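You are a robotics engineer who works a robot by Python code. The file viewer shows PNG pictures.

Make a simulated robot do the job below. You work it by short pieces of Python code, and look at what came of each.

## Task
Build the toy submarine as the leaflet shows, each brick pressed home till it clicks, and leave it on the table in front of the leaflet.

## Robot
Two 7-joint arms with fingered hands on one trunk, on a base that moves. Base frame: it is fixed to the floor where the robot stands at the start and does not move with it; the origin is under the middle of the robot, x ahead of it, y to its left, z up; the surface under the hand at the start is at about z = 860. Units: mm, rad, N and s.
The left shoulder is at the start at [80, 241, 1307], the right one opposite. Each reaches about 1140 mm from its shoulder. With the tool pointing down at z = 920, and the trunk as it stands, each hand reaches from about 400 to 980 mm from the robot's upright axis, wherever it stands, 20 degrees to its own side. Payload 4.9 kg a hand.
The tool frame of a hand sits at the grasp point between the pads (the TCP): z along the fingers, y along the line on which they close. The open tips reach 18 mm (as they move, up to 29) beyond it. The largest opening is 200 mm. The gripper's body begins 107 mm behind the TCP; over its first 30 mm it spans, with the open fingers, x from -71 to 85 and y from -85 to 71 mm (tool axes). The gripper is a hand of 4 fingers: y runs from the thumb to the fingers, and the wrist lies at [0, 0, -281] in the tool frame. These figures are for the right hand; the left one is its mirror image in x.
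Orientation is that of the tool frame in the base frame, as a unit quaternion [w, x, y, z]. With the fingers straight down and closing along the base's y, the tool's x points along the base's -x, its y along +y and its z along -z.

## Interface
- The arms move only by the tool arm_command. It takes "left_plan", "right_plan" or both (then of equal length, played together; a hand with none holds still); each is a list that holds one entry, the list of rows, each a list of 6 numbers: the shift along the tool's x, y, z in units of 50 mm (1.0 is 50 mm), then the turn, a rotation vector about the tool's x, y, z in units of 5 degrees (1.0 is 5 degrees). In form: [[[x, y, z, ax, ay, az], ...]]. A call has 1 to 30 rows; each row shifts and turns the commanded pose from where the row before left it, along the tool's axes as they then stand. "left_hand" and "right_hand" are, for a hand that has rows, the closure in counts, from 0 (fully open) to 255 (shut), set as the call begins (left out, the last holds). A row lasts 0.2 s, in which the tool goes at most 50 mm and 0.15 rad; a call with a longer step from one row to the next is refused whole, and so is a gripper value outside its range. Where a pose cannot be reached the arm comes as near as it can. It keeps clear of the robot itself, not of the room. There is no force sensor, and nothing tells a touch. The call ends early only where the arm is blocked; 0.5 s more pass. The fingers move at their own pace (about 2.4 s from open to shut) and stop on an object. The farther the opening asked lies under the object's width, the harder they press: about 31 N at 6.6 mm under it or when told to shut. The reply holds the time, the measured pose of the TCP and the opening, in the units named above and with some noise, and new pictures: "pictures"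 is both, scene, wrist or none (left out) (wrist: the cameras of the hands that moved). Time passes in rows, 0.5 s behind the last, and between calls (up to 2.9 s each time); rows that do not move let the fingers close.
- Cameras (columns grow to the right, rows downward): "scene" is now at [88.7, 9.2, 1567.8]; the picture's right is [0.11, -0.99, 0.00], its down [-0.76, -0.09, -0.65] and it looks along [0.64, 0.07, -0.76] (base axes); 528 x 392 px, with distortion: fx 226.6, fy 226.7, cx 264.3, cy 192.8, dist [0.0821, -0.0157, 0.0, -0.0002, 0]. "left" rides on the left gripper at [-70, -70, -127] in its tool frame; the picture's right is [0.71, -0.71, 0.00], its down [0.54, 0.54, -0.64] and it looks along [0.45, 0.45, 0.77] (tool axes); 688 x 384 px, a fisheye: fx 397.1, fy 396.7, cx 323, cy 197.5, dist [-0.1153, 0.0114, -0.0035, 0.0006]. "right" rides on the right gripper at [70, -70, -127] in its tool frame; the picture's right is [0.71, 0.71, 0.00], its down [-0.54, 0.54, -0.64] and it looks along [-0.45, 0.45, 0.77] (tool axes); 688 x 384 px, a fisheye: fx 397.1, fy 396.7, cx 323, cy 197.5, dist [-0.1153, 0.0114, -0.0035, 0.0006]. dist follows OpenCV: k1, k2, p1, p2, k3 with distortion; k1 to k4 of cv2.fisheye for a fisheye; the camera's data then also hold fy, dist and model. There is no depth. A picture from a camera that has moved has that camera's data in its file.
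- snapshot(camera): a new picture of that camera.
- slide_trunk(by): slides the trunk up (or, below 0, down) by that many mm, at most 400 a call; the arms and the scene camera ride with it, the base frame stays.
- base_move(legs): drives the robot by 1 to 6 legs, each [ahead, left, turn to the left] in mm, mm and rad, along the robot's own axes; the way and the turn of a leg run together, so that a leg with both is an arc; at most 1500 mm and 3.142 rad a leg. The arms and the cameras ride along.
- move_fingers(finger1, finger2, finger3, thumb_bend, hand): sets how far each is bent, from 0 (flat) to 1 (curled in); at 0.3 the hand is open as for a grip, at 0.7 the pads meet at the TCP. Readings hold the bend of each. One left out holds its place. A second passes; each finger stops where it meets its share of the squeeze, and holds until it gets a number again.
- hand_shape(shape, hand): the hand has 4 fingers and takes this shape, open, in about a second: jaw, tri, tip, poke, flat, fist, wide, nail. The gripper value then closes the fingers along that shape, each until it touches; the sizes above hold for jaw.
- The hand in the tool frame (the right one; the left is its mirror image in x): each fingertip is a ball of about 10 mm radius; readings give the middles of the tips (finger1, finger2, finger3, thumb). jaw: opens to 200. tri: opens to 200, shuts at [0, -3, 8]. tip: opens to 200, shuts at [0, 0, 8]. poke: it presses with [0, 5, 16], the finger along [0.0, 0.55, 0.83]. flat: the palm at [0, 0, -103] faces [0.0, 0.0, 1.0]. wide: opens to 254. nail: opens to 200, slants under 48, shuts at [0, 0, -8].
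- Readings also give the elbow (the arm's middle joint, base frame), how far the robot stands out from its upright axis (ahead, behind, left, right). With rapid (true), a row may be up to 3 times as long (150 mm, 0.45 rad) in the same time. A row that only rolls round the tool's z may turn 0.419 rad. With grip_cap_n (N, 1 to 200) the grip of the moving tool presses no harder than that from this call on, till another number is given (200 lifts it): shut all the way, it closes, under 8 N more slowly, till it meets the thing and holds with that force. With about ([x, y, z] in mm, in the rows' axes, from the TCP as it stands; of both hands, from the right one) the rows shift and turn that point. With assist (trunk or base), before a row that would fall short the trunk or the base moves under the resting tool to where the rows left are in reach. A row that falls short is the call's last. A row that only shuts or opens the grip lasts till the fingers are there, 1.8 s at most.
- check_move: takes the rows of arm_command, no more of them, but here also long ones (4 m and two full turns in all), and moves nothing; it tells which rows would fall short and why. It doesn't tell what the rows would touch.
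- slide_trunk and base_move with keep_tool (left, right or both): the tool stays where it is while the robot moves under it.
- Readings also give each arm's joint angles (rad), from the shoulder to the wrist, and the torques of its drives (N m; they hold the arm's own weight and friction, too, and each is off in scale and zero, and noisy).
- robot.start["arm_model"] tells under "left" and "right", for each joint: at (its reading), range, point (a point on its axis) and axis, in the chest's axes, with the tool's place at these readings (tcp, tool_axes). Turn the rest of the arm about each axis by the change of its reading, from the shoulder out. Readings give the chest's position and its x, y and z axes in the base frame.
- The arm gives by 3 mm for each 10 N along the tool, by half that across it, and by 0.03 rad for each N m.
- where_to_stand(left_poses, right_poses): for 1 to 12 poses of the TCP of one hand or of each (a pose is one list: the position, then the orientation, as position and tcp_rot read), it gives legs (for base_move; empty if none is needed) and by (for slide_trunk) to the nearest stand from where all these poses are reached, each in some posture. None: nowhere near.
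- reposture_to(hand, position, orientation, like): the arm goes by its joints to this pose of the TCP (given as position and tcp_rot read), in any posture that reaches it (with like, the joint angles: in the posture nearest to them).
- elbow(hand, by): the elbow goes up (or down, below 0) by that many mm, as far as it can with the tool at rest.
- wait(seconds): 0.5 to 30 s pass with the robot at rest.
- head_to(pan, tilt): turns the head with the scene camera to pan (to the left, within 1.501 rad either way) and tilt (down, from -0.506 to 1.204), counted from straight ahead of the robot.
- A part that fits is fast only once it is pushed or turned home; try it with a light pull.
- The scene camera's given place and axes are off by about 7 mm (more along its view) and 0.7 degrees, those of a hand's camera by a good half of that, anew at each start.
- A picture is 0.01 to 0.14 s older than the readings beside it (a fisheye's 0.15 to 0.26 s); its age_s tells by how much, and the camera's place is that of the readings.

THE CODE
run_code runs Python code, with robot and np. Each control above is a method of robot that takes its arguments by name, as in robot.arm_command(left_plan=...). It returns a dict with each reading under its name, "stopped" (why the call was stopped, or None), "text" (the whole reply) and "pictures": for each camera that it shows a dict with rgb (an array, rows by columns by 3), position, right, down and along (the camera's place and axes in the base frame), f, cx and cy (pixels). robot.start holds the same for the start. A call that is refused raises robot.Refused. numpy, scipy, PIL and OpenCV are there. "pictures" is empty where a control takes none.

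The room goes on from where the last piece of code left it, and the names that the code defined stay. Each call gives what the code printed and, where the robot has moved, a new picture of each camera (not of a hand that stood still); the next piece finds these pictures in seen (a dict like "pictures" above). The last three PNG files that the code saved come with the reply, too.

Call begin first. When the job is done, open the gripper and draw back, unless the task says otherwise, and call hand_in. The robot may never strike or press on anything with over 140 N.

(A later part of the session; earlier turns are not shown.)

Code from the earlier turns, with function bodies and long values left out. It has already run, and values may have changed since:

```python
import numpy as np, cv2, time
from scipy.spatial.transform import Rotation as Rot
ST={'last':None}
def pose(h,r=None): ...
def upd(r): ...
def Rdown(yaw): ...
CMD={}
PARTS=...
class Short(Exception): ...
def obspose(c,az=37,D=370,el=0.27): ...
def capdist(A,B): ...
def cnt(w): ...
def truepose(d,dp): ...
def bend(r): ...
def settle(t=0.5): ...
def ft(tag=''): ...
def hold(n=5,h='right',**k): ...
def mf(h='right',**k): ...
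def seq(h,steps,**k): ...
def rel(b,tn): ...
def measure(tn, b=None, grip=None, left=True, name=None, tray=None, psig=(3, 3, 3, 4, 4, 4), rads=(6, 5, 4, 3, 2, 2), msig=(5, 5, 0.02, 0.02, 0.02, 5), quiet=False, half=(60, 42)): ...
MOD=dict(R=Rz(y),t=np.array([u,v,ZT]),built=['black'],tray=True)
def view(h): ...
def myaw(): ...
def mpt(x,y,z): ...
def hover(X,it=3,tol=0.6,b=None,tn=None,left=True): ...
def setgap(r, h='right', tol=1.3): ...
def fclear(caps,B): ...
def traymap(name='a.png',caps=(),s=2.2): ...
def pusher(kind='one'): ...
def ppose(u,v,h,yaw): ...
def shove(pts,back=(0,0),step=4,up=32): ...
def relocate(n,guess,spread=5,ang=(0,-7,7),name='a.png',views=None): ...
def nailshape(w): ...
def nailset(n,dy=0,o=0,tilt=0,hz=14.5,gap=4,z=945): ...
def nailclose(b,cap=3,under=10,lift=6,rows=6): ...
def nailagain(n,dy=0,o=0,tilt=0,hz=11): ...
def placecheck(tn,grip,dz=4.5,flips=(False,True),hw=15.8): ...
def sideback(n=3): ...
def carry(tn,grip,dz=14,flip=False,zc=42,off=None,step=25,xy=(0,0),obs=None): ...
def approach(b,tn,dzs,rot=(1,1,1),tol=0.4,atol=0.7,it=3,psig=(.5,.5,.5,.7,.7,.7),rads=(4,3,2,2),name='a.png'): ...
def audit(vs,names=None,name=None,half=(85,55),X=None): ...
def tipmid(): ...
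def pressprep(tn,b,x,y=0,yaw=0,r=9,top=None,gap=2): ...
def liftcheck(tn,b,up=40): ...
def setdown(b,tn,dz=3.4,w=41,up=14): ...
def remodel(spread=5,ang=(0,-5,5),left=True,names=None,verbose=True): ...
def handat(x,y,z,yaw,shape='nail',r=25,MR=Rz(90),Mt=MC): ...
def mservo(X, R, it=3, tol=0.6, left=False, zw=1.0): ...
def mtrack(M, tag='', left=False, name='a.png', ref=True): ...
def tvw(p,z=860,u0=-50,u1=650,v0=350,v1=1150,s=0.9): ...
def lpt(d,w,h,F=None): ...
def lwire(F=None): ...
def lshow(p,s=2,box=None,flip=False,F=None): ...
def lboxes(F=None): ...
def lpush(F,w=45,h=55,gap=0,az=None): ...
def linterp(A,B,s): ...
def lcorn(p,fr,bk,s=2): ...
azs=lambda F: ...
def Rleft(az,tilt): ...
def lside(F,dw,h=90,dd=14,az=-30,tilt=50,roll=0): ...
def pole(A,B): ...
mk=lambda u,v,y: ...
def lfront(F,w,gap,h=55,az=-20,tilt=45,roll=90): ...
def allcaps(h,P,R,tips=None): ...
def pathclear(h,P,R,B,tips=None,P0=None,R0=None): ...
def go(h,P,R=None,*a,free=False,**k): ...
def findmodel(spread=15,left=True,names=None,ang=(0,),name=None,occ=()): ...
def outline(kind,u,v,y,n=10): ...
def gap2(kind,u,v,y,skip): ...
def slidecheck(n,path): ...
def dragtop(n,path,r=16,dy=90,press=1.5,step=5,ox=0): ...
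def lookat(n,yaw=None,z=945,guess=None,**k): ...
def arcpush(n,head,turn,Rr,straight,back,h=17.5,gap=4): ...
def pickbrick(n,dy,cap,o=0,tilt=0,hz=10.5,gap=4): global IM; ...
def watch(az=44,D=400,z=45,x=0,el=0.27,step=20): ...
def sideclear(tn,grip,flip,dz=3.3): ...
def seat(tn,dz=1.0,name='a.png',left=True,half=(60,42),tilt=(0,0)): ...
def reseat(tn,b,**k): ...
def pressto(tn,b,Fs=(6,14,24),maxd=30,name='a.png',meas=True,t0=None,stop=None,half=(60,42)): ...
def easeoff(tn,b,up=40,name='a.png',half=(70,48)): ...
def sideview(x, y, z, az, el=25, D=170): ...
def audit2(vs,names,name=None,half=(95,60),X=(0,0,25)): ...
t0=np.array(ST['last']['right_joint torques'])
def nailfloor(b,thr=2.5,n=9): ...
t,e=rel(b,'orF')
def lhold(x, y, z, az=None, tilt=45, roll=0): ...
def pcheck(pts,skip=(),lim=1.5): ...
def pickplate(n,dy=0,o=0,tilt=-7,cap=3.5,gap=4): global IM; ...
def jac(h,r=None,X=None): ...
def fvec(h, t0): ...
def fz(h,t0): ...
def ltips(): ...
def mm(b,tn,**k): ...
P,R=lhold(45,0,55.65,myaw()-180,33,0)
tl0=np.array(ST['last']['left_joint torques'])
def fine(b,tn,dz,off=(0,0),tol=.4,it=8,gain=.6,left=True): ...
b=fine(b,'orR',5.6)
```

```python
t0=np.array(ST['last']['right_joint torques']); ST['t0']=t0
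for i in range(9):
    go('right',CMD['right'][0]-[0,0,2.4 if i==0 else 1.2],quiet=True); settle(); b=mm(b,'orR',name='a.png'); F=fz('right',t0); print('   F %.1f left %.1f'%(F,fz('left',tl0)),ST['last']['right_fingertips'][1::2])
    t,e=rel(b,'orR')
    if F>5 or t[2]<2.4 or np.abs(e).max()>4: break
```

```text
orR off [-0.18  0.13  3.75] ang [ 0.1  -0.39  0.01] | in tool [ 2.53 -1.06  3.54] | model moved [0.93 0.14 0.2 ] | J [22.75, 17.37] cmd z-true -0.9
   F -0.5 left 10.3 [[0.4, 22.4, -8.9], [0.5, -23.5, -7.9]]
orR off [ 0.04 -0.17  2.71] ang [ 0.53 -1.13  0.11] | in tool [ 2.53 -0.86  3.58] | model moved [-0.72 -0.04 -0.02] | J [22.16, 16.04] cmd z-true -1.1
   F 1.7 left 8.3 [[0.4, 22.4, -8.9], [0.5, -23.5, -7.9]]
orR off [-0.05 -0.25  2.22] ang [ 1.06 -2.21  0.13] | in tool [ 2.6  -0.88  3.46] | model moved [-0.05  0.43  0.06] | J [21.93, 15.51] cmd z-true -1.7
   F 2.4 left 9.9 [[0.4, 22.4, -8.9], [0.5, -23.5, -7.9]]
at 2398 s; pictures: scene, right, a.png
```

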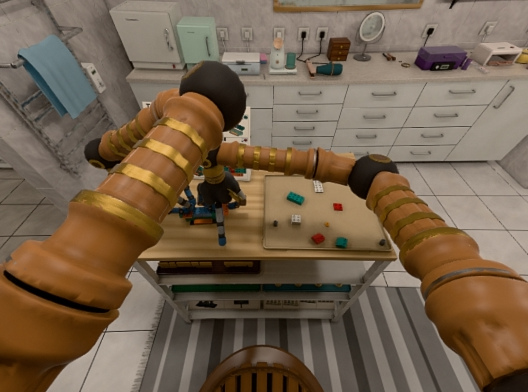

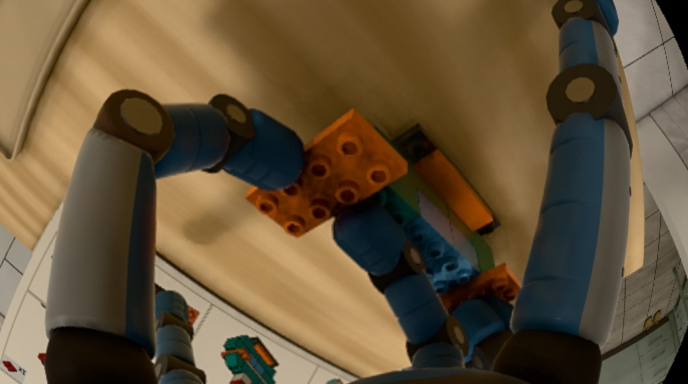

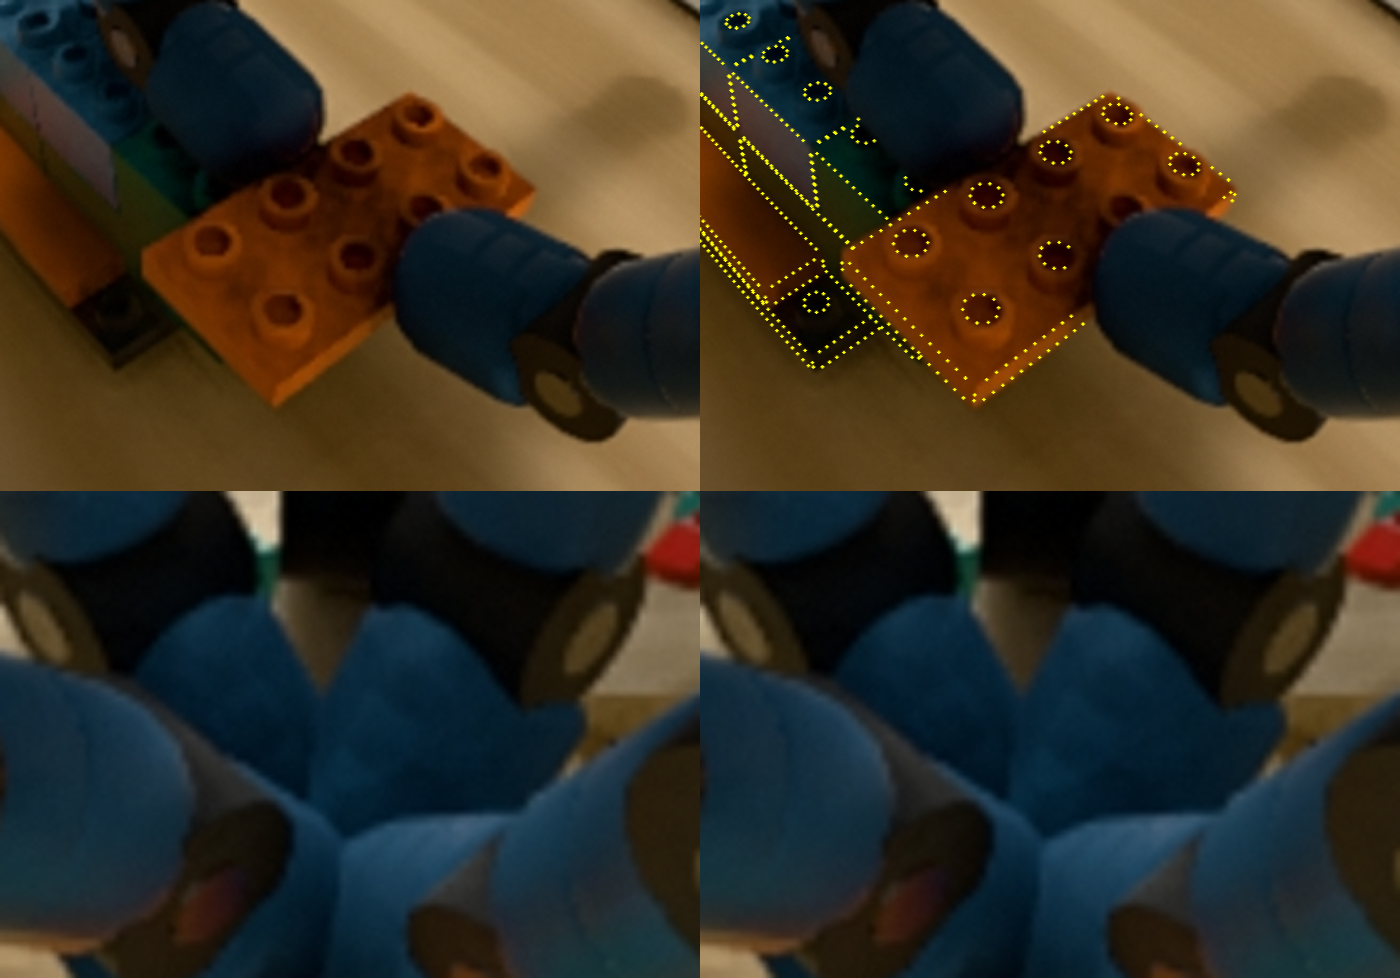

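```python
def turnabout(X,rv,d=(0,0,0),h='right'):
    # turn the commanded pose about the model point X by rv (deg, model axes) and shift it by d
    D=MOD['R']@Rot.from_rotvec(np.radians(rv)).as_matrix()@MOD['R'].T; P,R=CMD[h]; c=mpt(*X)+(P-ST['m']['P'] if h=='right' else 0)
    return go(h,c+D@(P-c)+MOD['R']@np.array(d,float),D@R,quiet=True,step=2,astep=.02)
for i in range(7):
    t,e=rel(b,'orR'); turnabout((-80,0,48),(0,float(np.clip(-e[1]*.6,0,1.3)),0),(0,0,-1.1)); settle()
    b=mm(b,'orR',name='a.png'); F=fz('right',t0); print('   F %.1f left %.1f'%(F,fz('left',tl0)),ST['last']['right_fingertips'][1::2])
    t,e=rel(b,'orR')
    if F>8 or t[2]<1.0 or np.abs(e).max()>5: break
```

```text
orR off [-0.05 -0.29  1.89] ang [ 1.1  -2.12  0.19] | in tool [ 2.71 -0.99  3.28] | model moved [ 0.11 -0.77  0.13] | J [21.83, 15.08] cmd z-true -2.3
   F 3.1 left 12.8 [[-0.3, 22.7, -9.0], [0.5, -23.5, -7.9]]
orR off [ 0.57 -0.35  1.39] ang [ 2.04 -1.72 -0.04] | in tool [ 2.7  -1.11  3.13] | model moved [ 0.06 -0.4  -0.02] | J [21.16, 14.13] cmd z-true -2.7
   F 4.5 left 7.8 [[-0.3, 22.7, -9.0], [0.5, -23.5, -7.9]]
orR off [-0.01 -0.24  1.31] ang [ 2.42 -2.28 -0.09] | in tool [ 2.82 -1.5   2.83] | model moved [-0.13  0.77 -0.  ] | J [20.5, 12.98] cmd z-true -3.5
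   F 6.5 left 8.6 [[-0.6, 20.8, -9.8], [0.5, -22.2, -7.4]]
orR off [ 0.14 -0.3   0.87] ang [ 2.81 -2.88  0.04] | in tool [ 2.91 -1.63  2.02] | model moved [-0.08 -0.14  0.  ] | J [19.57, 12.62] cmd z-true -3.3
   F 7.9 left 8.4 [[-0.3, 20.3, -10.6], [0.5, -23.9, -7.4]]
at 2402 s; pictures: scene, right, a.png
```

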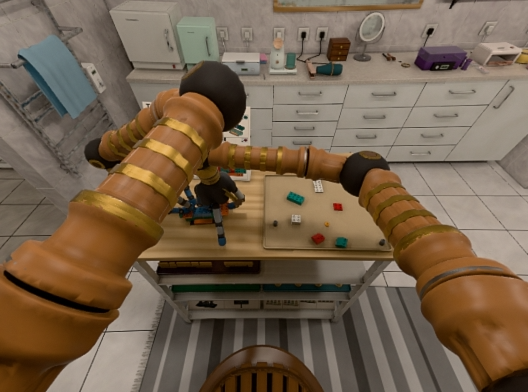

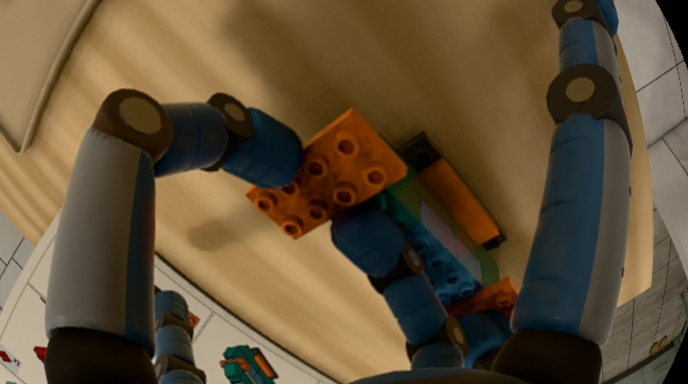

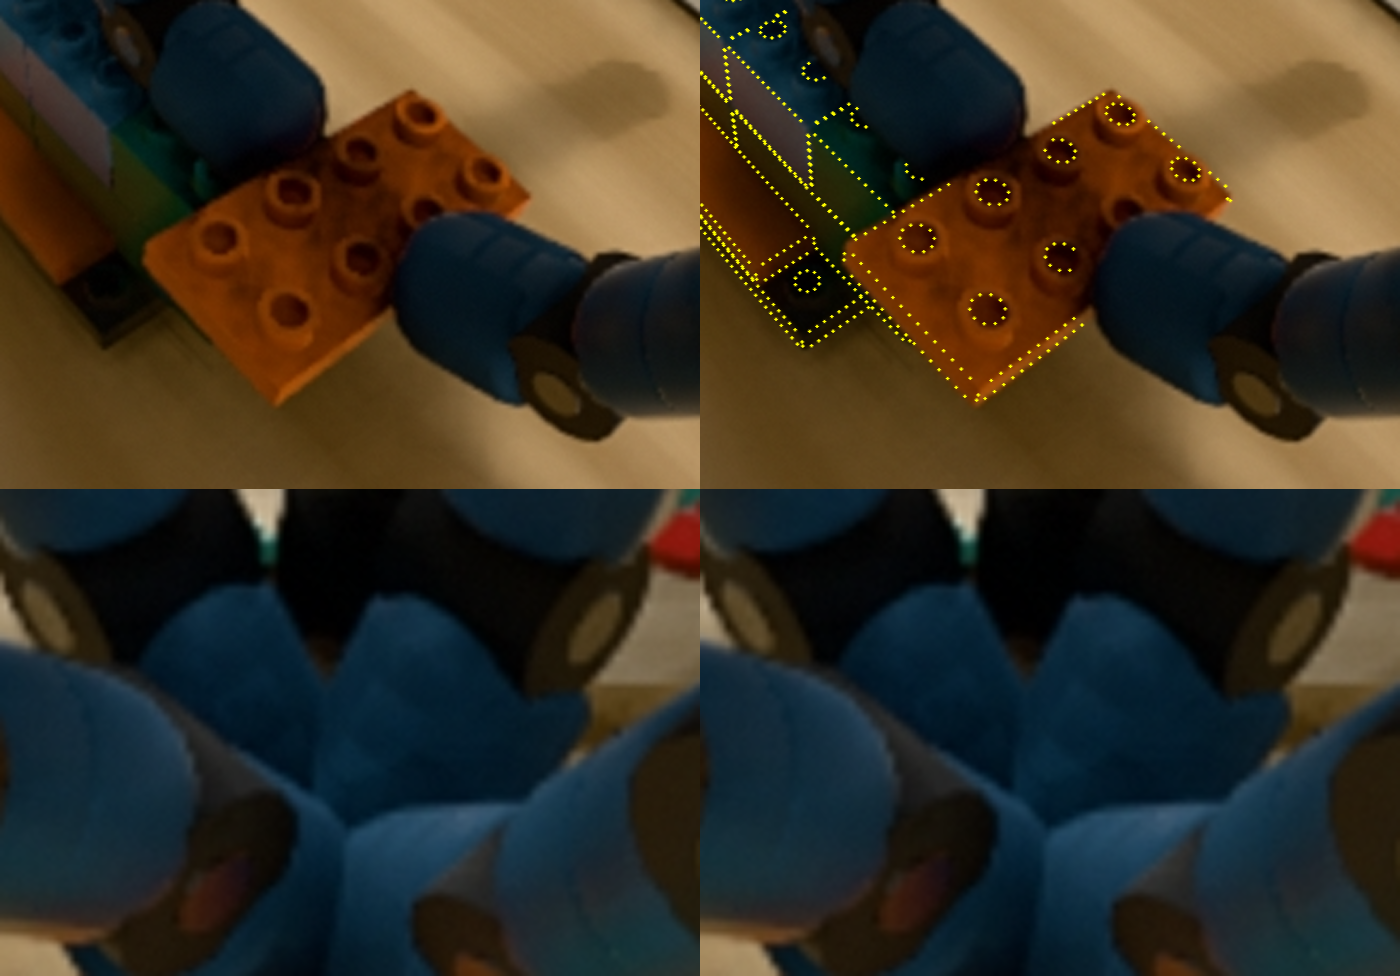

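```python
seq('right',[[0,0,2]]); b=mm(b,'orR'); print(fz('right',t0))
hold(3,hand=cnt(41),grip_cap_n=200); ST['slant']=True; b=seat('orR',1.2,tilt=(2,-2),name=None)
seq('right',[[0,0,3],[0,0,9]]); settle(1); b=seat('orR',1.2,tilt=(2,-2))
```

```text
orR off [-0.22  0.16  1.96] ang [ 3.24 -3.32 -0.15] | in tool [ 3.11 -1.33  1.81] | model moved [-0.13 -0.12 -0.01] | J [20.77, 13.72] cmd z-true -2.2
5.316049594933262
orR off [0.03 0.07 1.61] ang [ 3.64 -4.09 -0.17] | in tool [3.18 0.29 2.42] | model moved [0.67 0.14 0.07] | J [19.8, 13.76] cmd z-true -2.7
orR off [-0.06  0.24  1.83] ang [ 3.7  -3.67 -0.31] | in tool [ 3.9  -0.35 11.17] | model moved [-0.25  0.09 -0.04] | J [23.09, 17.12] cmd z-true 0.5
at 2406 s; pictures: scene, right, a.png
```

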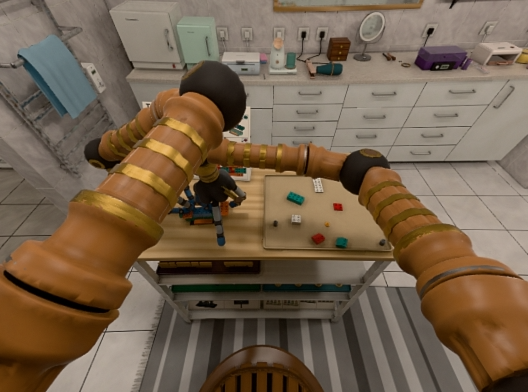

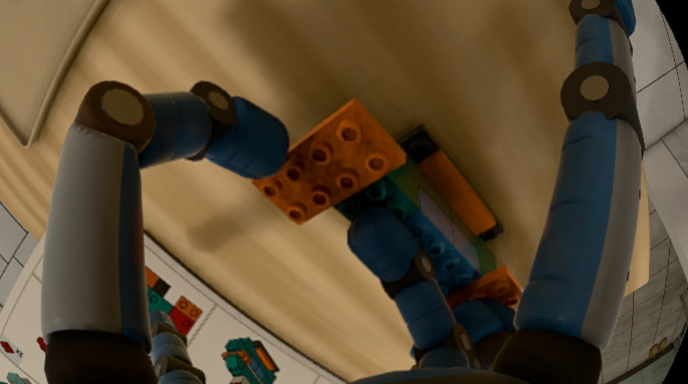

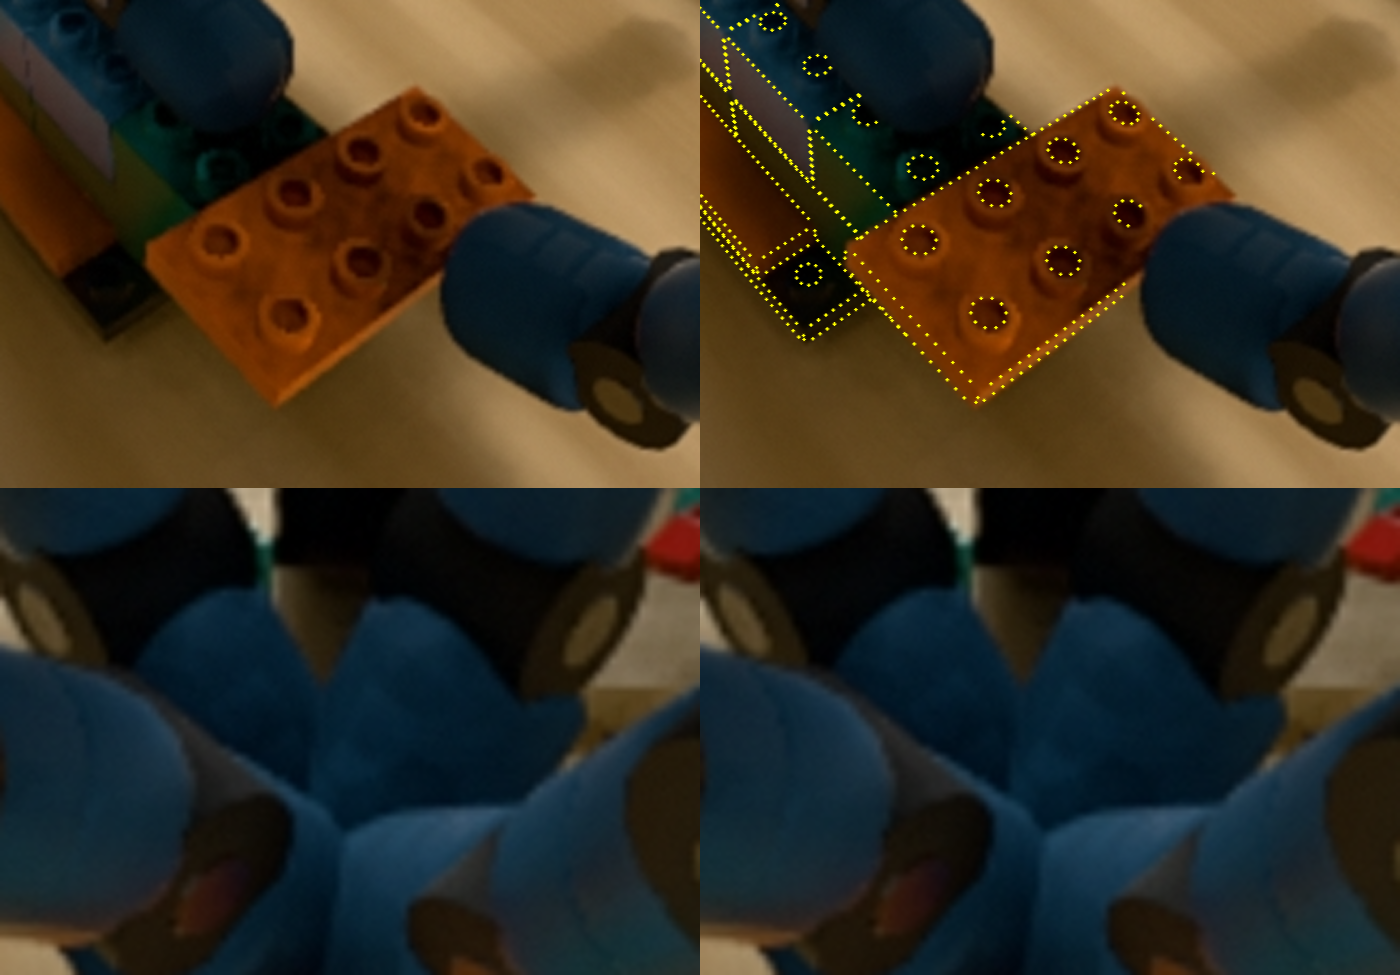

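```python
CL_=allcaps('left',*pose('left'))
for yw in (0,-15,-30):
  for r3,z3 in ((140,-10),(110,8),(72,8),(50,8)):
    tp=np.array([[140,0,-10],[0,9.5,8],[-r3,0,z3],[0,-9.5,8]])
    print(yw,r3,[round(capdist(CL_,allcaps('right',mpt(-71,0,65+8+dz),Rdown(myaw()+yw),tp))) for dz in (0,15,40)])
```

```text
0 140 [-7, 1, 9]
0 110 [-16, -15, -8]
0 72 [4, 7, 15]
0 50 [11, 16, 25]
-15 140 [-22, -17, -17]
-15 110 [-17, -21, -23]
-15 72 [-2, 0, 10]
-15 50 [5, 8, 17]
-30 140 [-3, -5, -3]
-30 110 [3, 0, -5]
-30 72 [4, 4, 13]
-30 50 [12, 10, 20]
at 2406 s; pictures: none, as the robot has not moved
```

```python
seq('right',[[0,0,15],[0,0,15]]); go('right',mpt(-150,0,115),Rdown(myaw()-45),quiet=True)
hold(1,grip_cap_n=200); upd(robot.hand_shape(shape='tip',hand='right')); ST['slant']=False
mf(finger1=0,finger3=bend(42),finger2=bend(9),thumb_bend=bend(9)); settle(1.5); ST['push']=9; ft()
t=np.array(ST['last']['right_fingertips']); c=(t[1]+t[3])/2; R=Rdown(myaw())
go('right',mpt(-150,0,115),R,quiet=True); go('right',mpt(-72,0,55.65+28)-R@c+ST['off'],R,step=15,quiet=True); settle()
b=seat('orR',1.5,tilt=(3,-3),name=None); b=hover((-71,0,55.65+2.3+9.5+2.5),b=b,tn='orR'); b=seat('orR',1.5,tilt=(3,-3)); print(fz('left',tl0))
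```

```text
2413.0 fingers 140.2 [0.0, 0.7, 0.51, 0.7] [[151.9, 0.2, -19.0], [0.1, 10.8, 8.2], [-54.1, 0.0, 14.2], [-0.6, -10.0, 7.9]]
orR off [-0.03 -0.48  1.88] ang [ 4.11 -2.66  0.03] | in tool [ 6.98 -2.14 43.33] | model moved [-0.04 -0.86 -0.02] | J [23.18, 17.54] cmd z-true 0.6
orR off [-0.25 -0.32  2.08] ang [ 3.6  -2.85 -0.08] | in tool [ 8.45 -0.7  32.23] | model moved [ 0.09 -0.18 -0.01] | J [23.7, 17.12] cmd z-true -0.6
orR off [-0.22 -0.42  1.98] ang [ 3.03 -2.76 -0.15] | in tool [ 9.2  -1.01 31.28] | model moved [-0.48 -0.11 -0.12] | J [23.65, 17.24] cmd z-true -0.4
tips at [-70.72   0.17  70.12]
orR off [-0.09 -0.34  1.68] ang [ 3.17 -2.68 -0.16] | in tool [ 9.14 -0.93 31.48] | model moved [-0.06  0.01  0.01] | J [23.65, 17.24] cmd z-true -0.3
7.980172865519229
at 2419 s; pictures: scene, right, a.png
```

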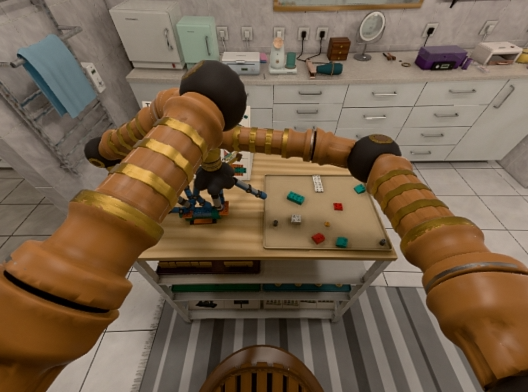

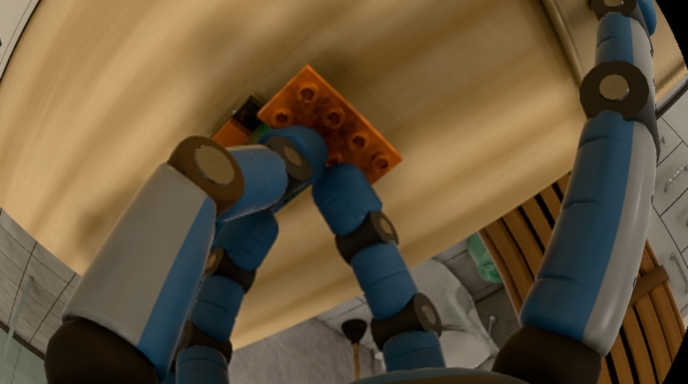

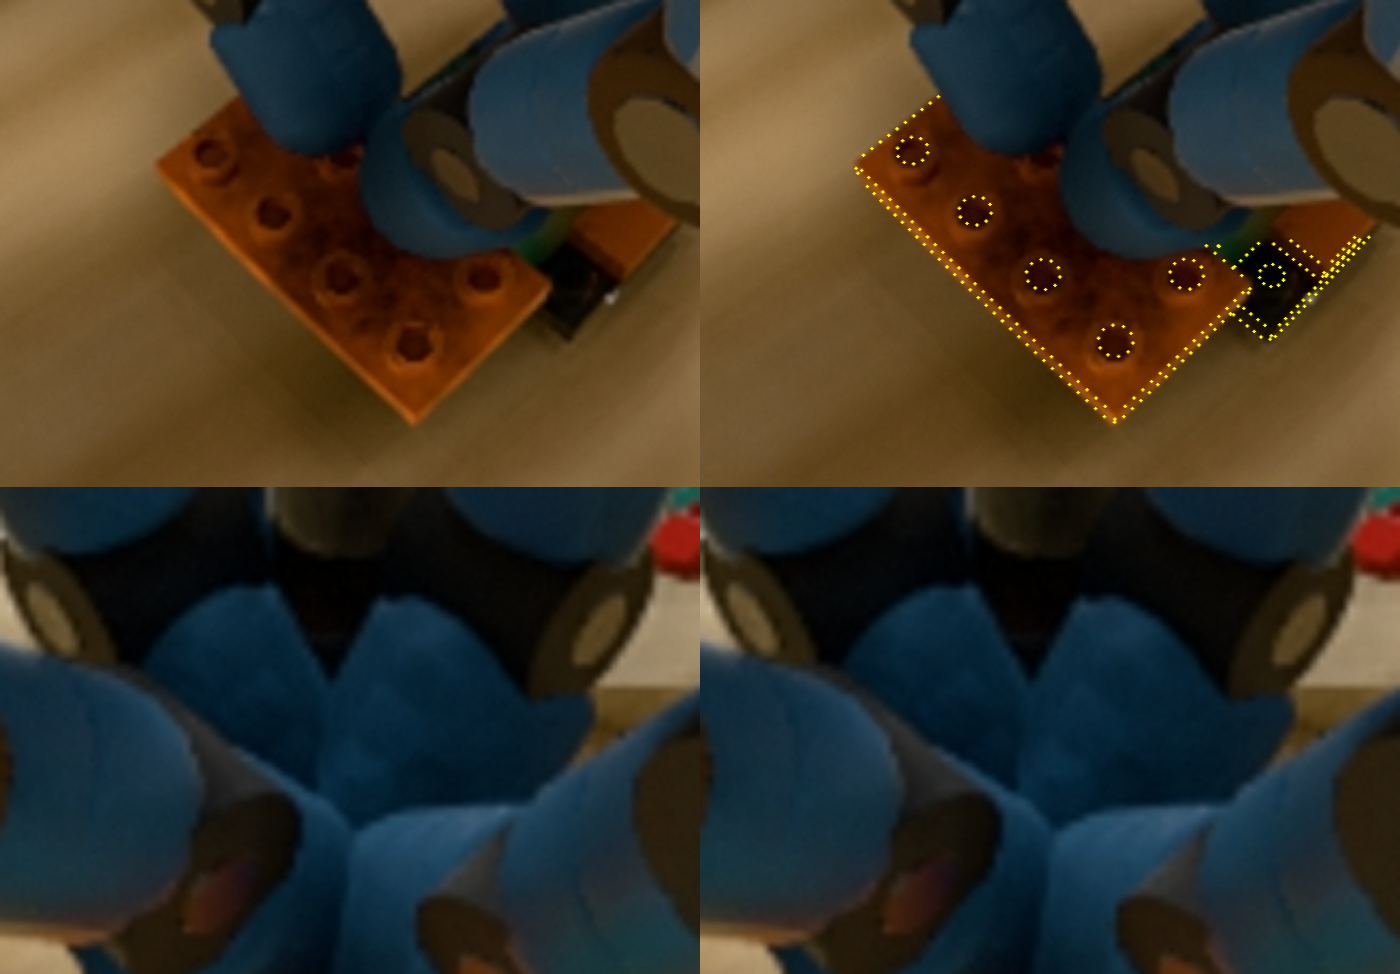

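```python
ft()
b=pressto('orR',b,(7,14,20)); print(fz('left',tl0),ltips()[[0,3]]); ft()
```

```text
2419.3 fingers 140.2 [0.0, 0.7, 0.57, 0.7] [[151.9, 0.2, -19.0], [0.2, 9.2, 7.9], [-43.1, -0.2, 7.9], [-0.6, -10.0, 7.9]]
orR off [-0.11 -0.31  0.93] ang [-1.91  1.36 -0.02] | in tool [ 8.75 -0.47 29.2 ] | model moved [0.35 0.63 0.06] | J [22.42, 15.96] cmd z-true -1.0
   down 3.7 F 4.3 [ 0.71 -1.23 -1.28  0.43] tip [-70.25   0.46  67.43] [-0.2, -9.6, 7.9]
orR off [-0.01 -0.19 -0.12] ang [-1.04  1.32 -0.23] | in tool [ 9.22 -1.76 28.24] | model moved [-0.34  0.06 -0.  ] | J [19.85, 12.56] cmd z-true -2.9
   down 7.6 F 15.6 [ 0.52 -3.8  -4.68  0.07] tip [-70.96   1.03  64.56] [0.1, -9.9, 8.3]
orR off [-0.62 -0.31  0.62] ang [-0.54  1.01  0.01] | in tool [ 8.98 -0.89 28.18] | model moved [-0.41  0.3  -0.05] | J [19.27, 11.69] cmd z-true -5.1
   down 9.1 F 18.5 [ 0.46 -4.38 -5.55 -1.34] tip [-71.29  -0.28  66.8 ] [-0.5, -10.1, 7.3]
10.042367435627574 [[44.29  6.37 65.77]
 [42.14 -8.15 67.33]]
 2424.8 fingers 140.1 [0.0, 0.71, 0.57, 0.71] [[151.9, 0.2, -19.0], [-0.2, 8.0, 6.3], [-43.1, -0.2, 7.9], [-0.5, -10.1, 7.3]]
at 2425 s; pictures: scene, right, a.png
```

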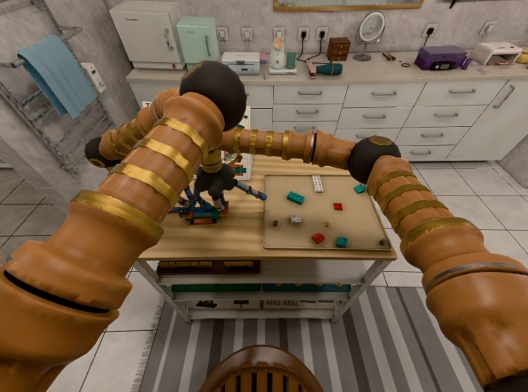

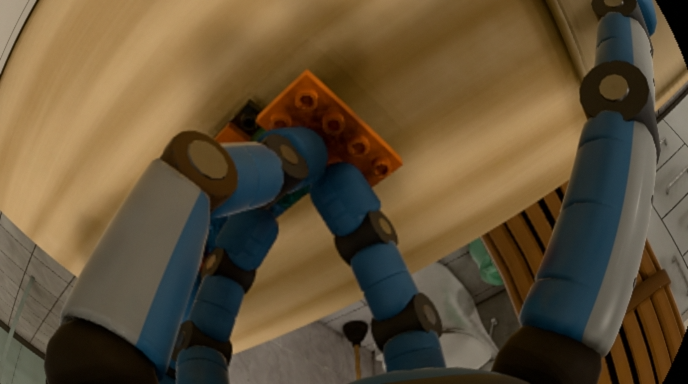

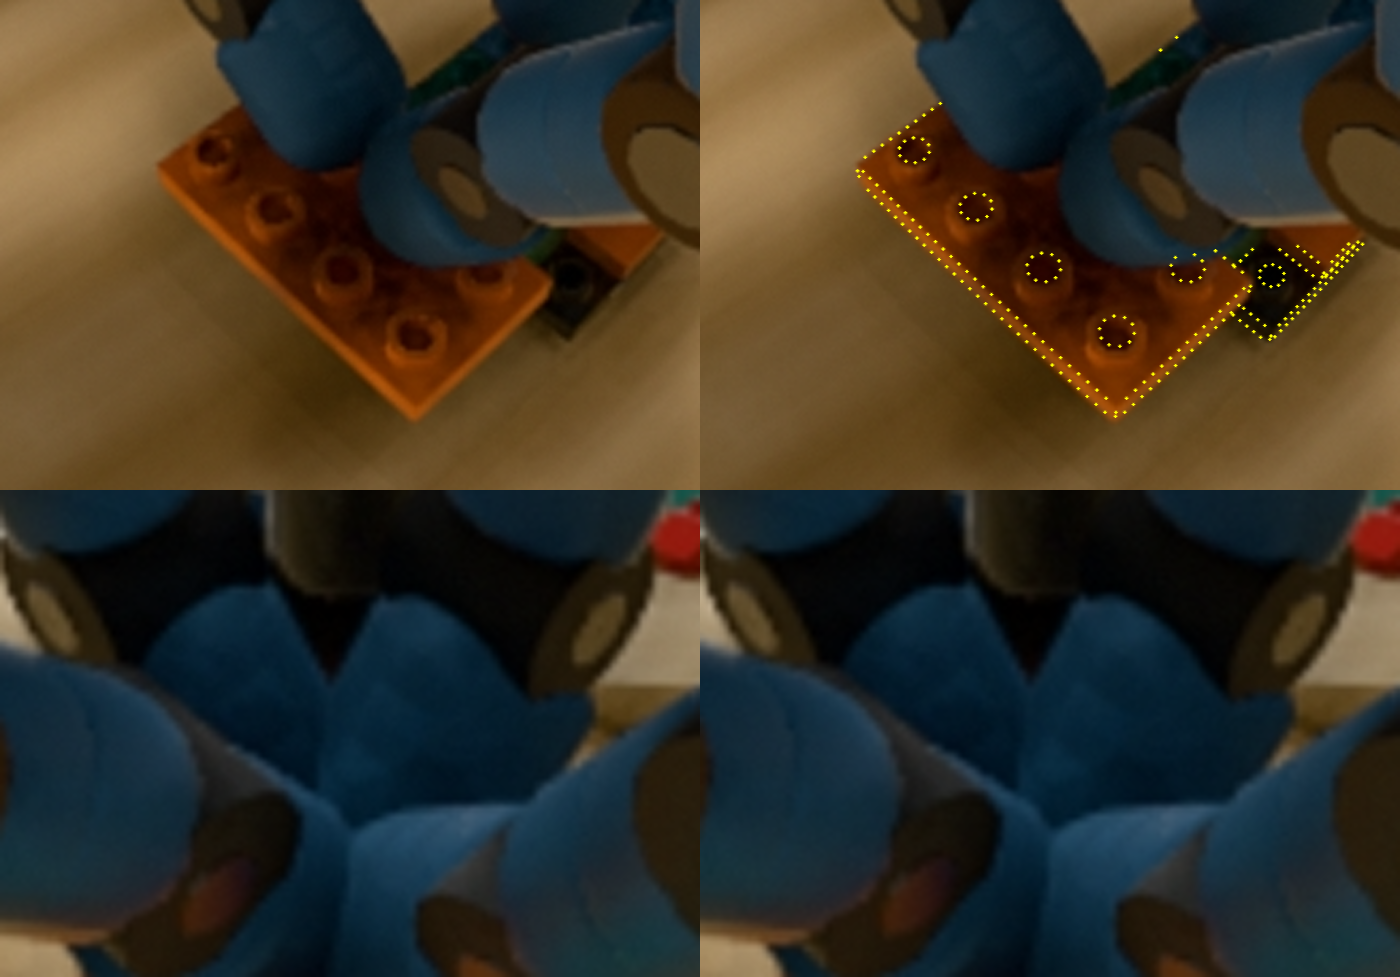

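```python
b=pressto('orR',b,(24,),t0=ST['t0'],name=None)
b=easeoff('orR',b,up=32,name=None)
go('right',mpt(-120,0,110),Rdown(myaw()),quiet=True); mf(finger1=0,finger3=.3,finger2=.3,thumb_bend=.3); ST['push']=None
VS=[]
for yw,X in ((-110,(-85,0,95)),(-160,(-85,0,95)),(0,(-85,0,95))):
    try: go('right',mpt(*X)+[0,-25,15],Rdown(myaw()+yw),quiet=True)
    except Short as e: print(yw,e); continue
    settle(); VS.append(view('right'))
MOD['built'].append('orR'); DPa=audit2(VS,['t23R','orR','orF'],'a.png',X=(-60,0,35),half=(70,45))
```

```text
orR off [-0.89 -0.48 -0.22] ang [-0.53  0.08 -0.08] | in tool [ 8.93 -0.24 30.4 ] | model moved [ 0.38 -0.55  0.06] | J [16.66, 8.52] cmd z-true -8.3
   down 1.8 F 29.1 [-0.25 -6.99 -8.72 -1.64] tip [-71.77   0.26  65.98] [-0.3, -8.4, 9.3]
orR off [-0.74 -0.39  0.29] ang [-0.39 -0.37  0.01] | in tool [10.   -2.28 61.78] | model moved [0.47 0.51 0.06] | J [23.93, 17.46] cmd z-true -0.6
-160 other hand in the way: -4
t23R   [ 0.39 -0.07 -0.3 ] [ 0.08 -0.67 -0.19]
orR    [ 0.04 -0.03 -0.24] [ 0.32 -0.67 -0.13]
orF    [ 0.54 -0.23 -0.51] [0.23 0.2  0.27]
at 2440 s; pictures: scene, right, a.png
```

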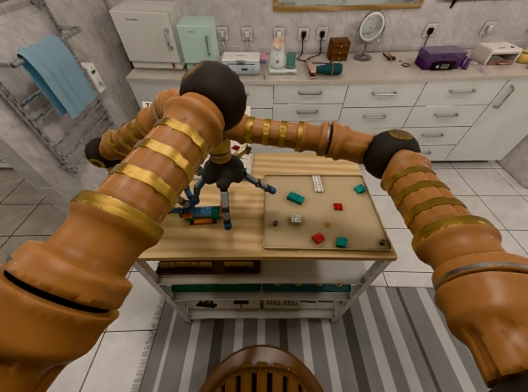

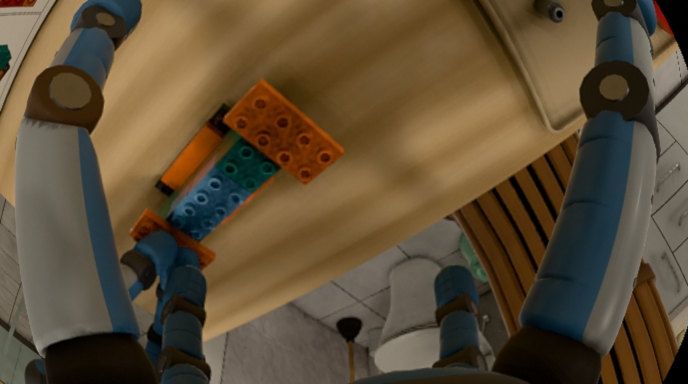

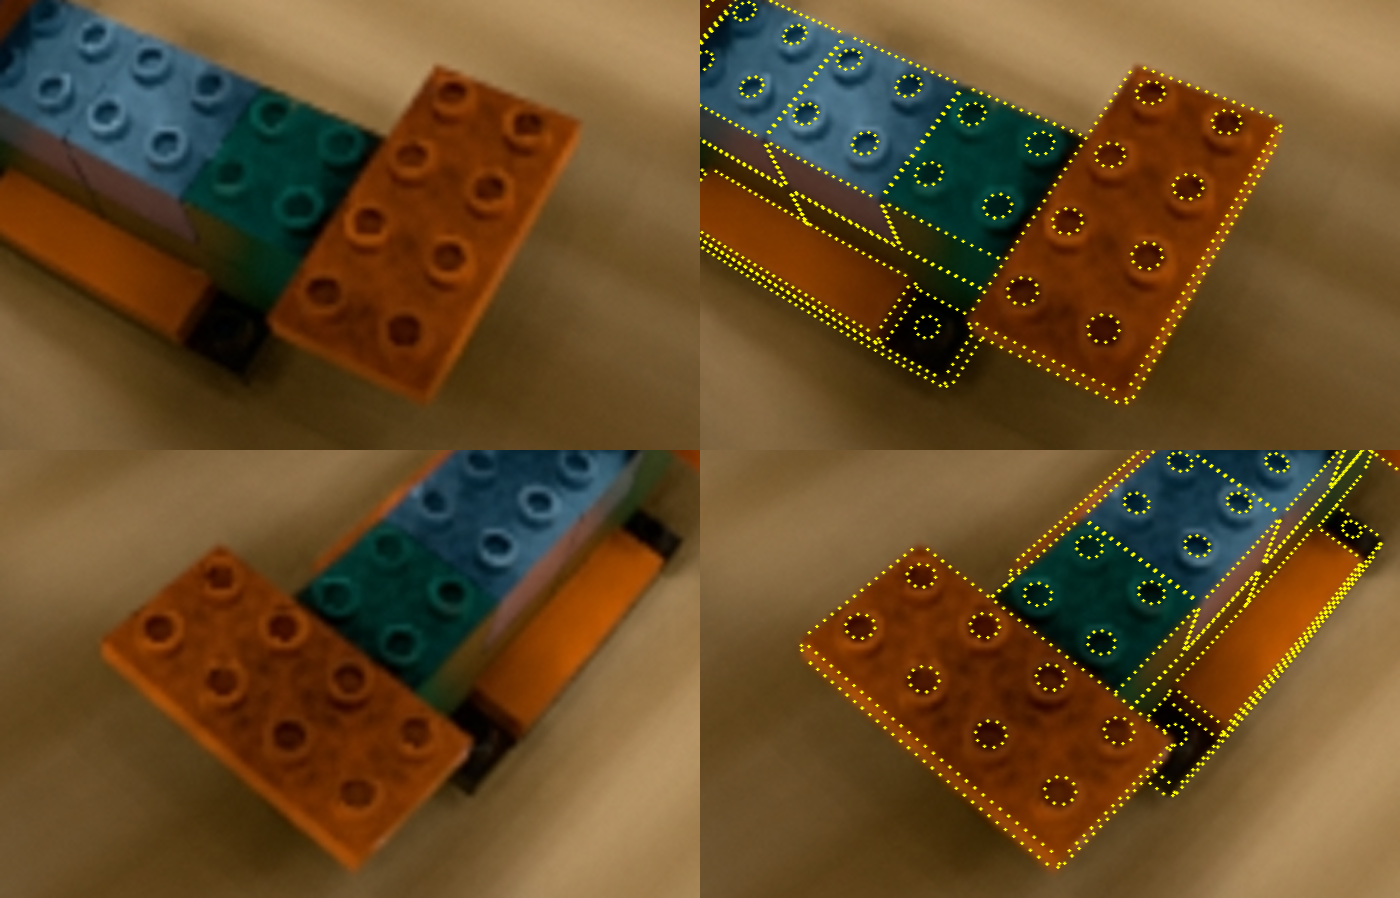

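```python
seq('left',[[0,0,2],[0,0,3],[0,0,5],[0,0,15]]); go('left',CMD['left'][0]+[-20,120,15],step=20,quiet=True)
go('right',mpt(-100,0,120),Rdown(myaw()-110),quiet=True)
P,R=obspose(mpt(-10,0,50),42,400); go('left',P,R,step=20,quiet=True); upd(robot.arm_command(left_plan=[[[0.]*6]*13],left_hand=0,grip_cap_n=200)); settle()
go('right',mpt(-50,0,95),Rdown(myaw()-110),quiet=True); settle()
vs=findmodel(spread=6); DPa=audit2(vs,['t23R','orR','orF'],'a.png',X=(-40,0,35),half=(80,50))
```

```text
model scores [59, 59, 57, 57] final 95 moved [-1.15  0.71] at [154.03 652.57 860.76] yaw 94.6
t23R   [0.18 0.25 0.14] [ 0.61 -0.71  0.02]
orR    [ 0.   -0.01 -0.22] [ 0.38 -0.8  -0.12]
orF    [ 0.16 -0.03 -0.18] [-0.17  0.17 -0.33]
at 2454 s; pictures: scene, right, left, a.png
```

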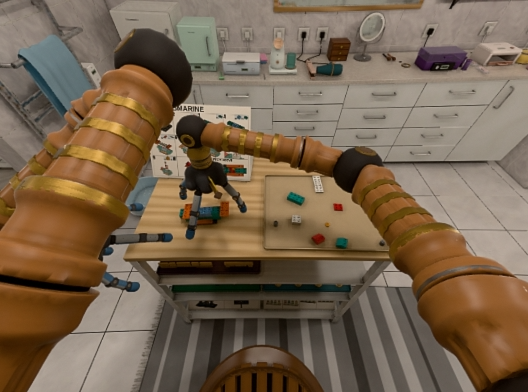

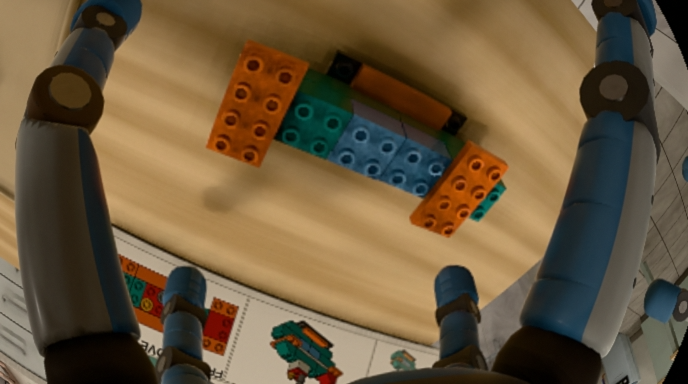

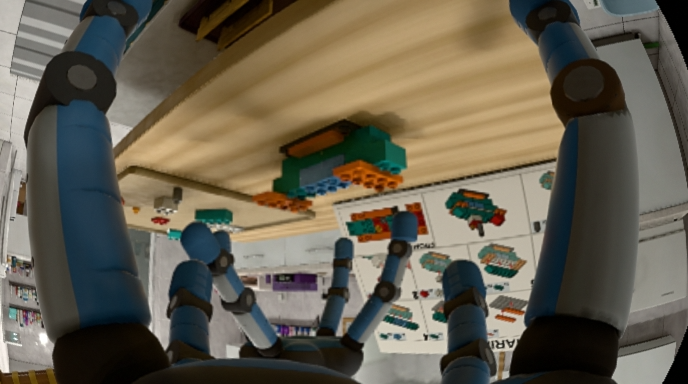

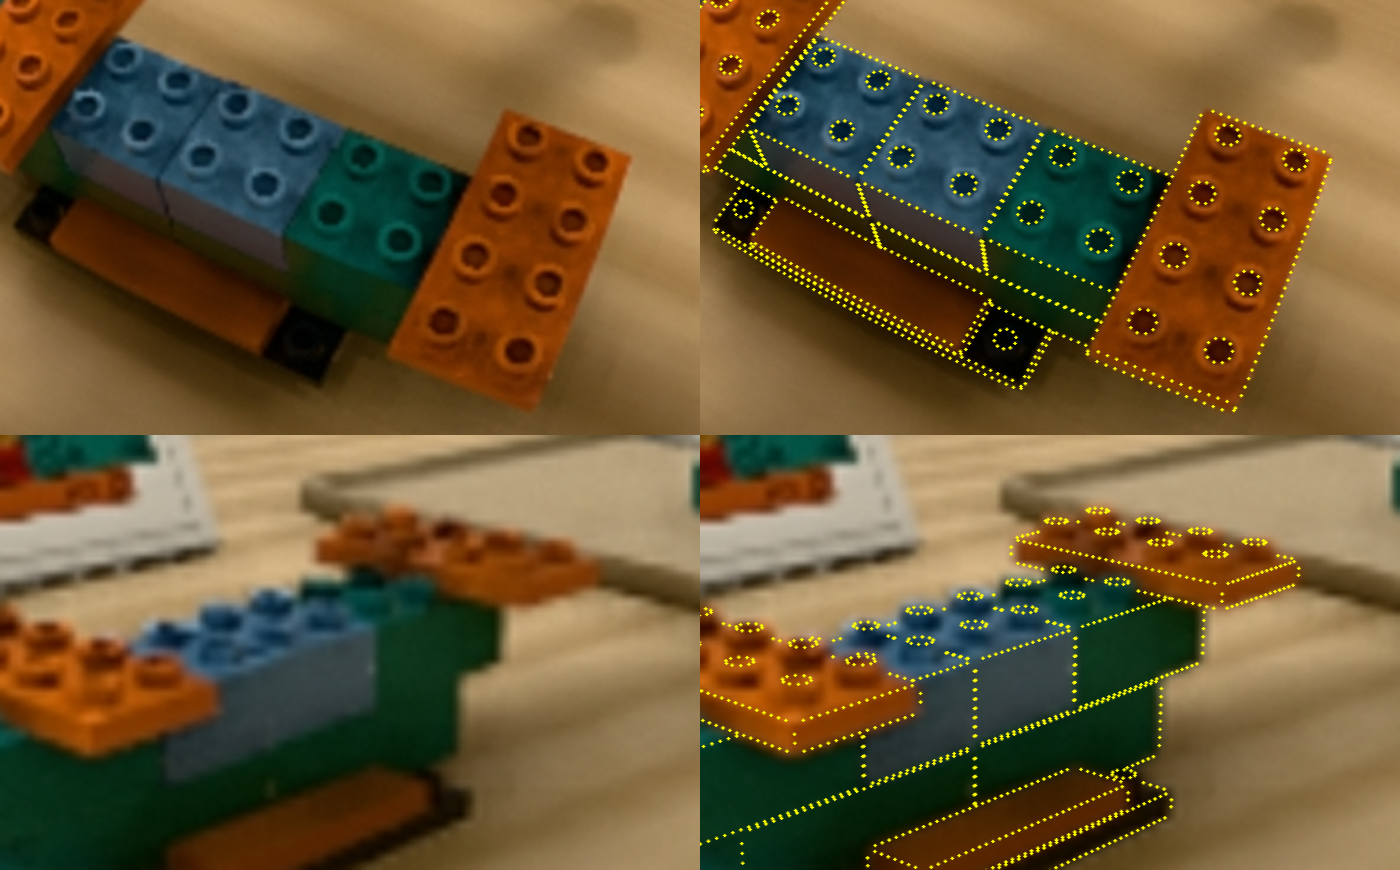

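```python
go('right',[190,400,985],Rdown(20),quiet=True)
lookat('wplate',yaw=45,z=960,name=None)
k_,u,v,y=PARTS['wplate']; dragtop('wplate',[(u-16,v,y)],r=16,dy=90,press=1.5)
```

```text
wplate score 95 [324.97 197.1    0.28] misfit {}
pusher [[151.9, 0.2, -19.0], [-0.1, 16.8, 8.6], [-140.2, 0.1, -9.5], [-0.4, -18.0, 7.7]]
gap [0.0, 0.67, 0.01, 0.68] f2 [-0.1, 16.8, 8.6] th [0.3, -15.1, 7.9]
servo 2 true-P [-0.28  0.44  0.24] [1.03, 24.97, 16.6, 0.82] misfit {}
down 11 F 7.6 true-P [-1.54  0.55 -0.77]
  at (np.float64(308.9698374024069), np.float64(197.1027059566308), np.float64(0.28225300894903266)) true-P [ 0.11 -0.32 -1.06]
wplate score 136 [304.88 196.54   0.75] misfit {}
at 2480 s; pictures: scene, right, a.png
```

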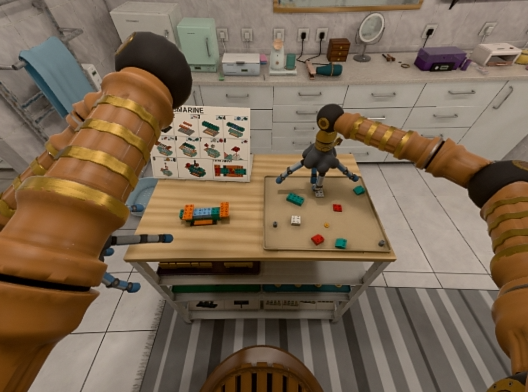

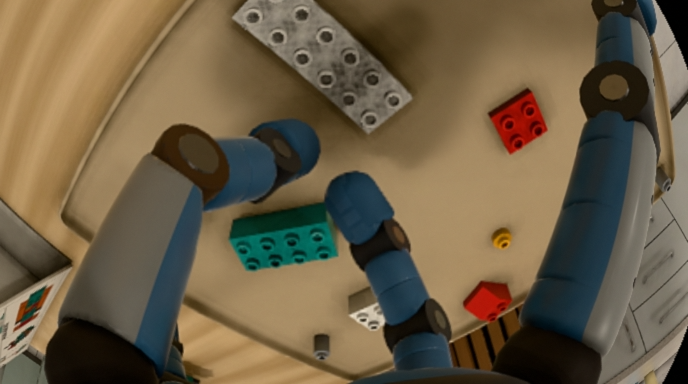

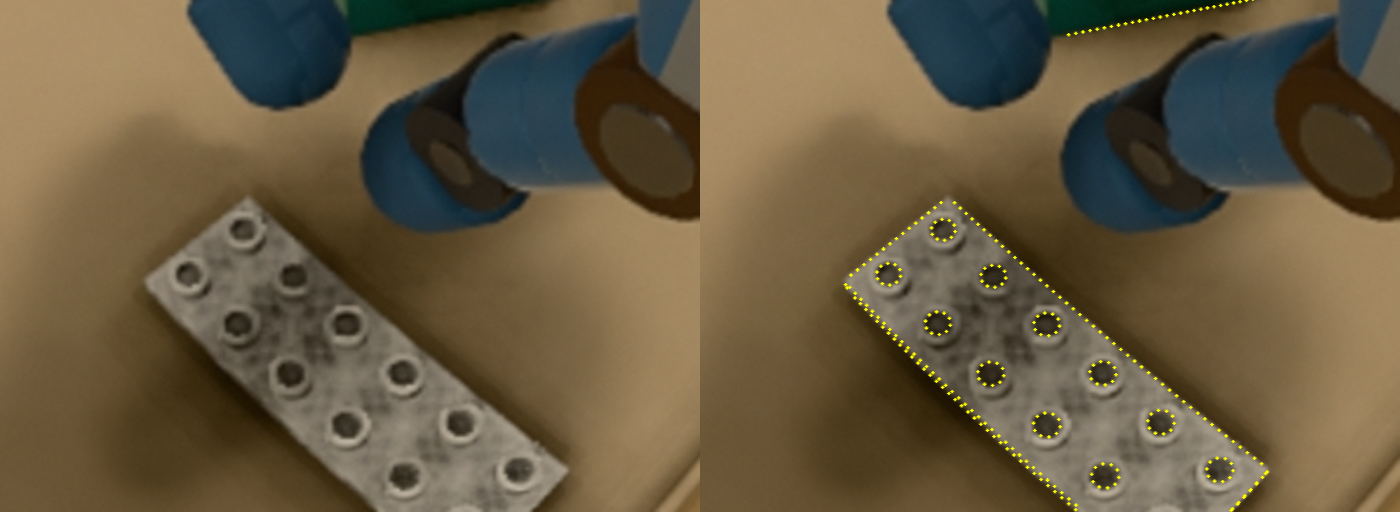

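```python
pusher(25); setgap(25)
pts,path=arcpush('wplate',-89.3,-90,62,0,15.8,h=12.5); pts=[(a,b_,c,d+180) for a,b_,c,d in pts]
slidecheck('wplate',path[::2]); pcheck(pts,['wplate'],lim=-99)
```

```text
pusher [[151.9, 0.2, -19.0], [0.4, 25.1, 8.2], [-140.2, 0.1, -9.5], [-0.3, -25.0, 7.6]]
gap [0.0, 0.64, 0.0, 0.64] f2 [0.4, 25.1, 8.2] th [-0.3, -25.0, 7.6]
wplate [304.1 185.7  -9.2] (18.8, 'rimF')
wplate [296.9 165.4 -29.2] (19.2, 'rimF')
wplate [283.3 148.7 -49.2] (27.4, 'rimF')
wplate [264.7 137.7 -69.2] (23.6, 'rplate')
wplate [243.6 133.7 -89.2] (10.5, 'rplate')
push clearance (3.2, 'wplate', 1, [304.0, 226.0, 12.0, 91.0])
at 2485 s; pictures: scene, right
```

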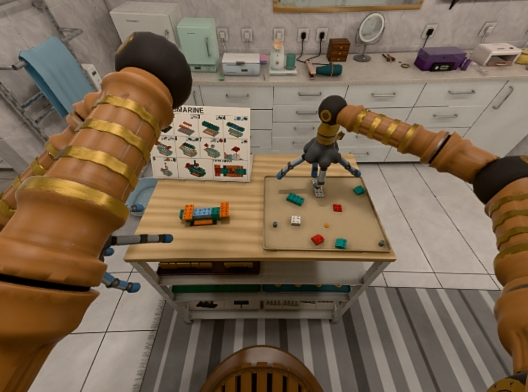

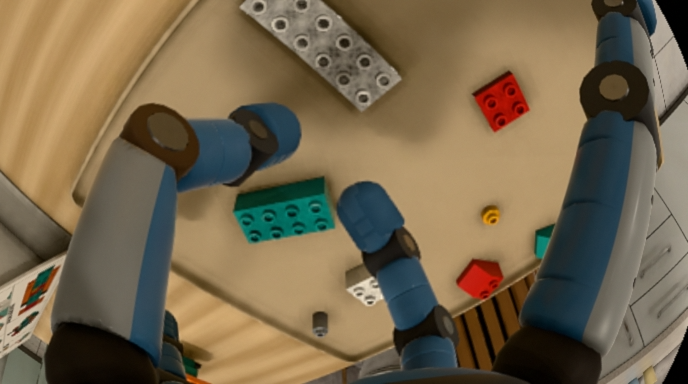

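```python
shove(pts,back=(2,0),step=4); lookat('wplate',guess=path[-1],spread=8,ang=(0,-10,10))
```

```text
servo 1 true-P [-0.56  0.21  0.66] [1.1, 24.38, 16.82, 0.85] misfit {}
servo 1 true-P [ 0.17  0.6  -1.26] [1.28, 23.75, 16.81, 1.1] misfit {}
wplate score 119 [246.39 134.51 -86.55] misfit {}
at 2507 s; pictures: scene, right, a.png
```

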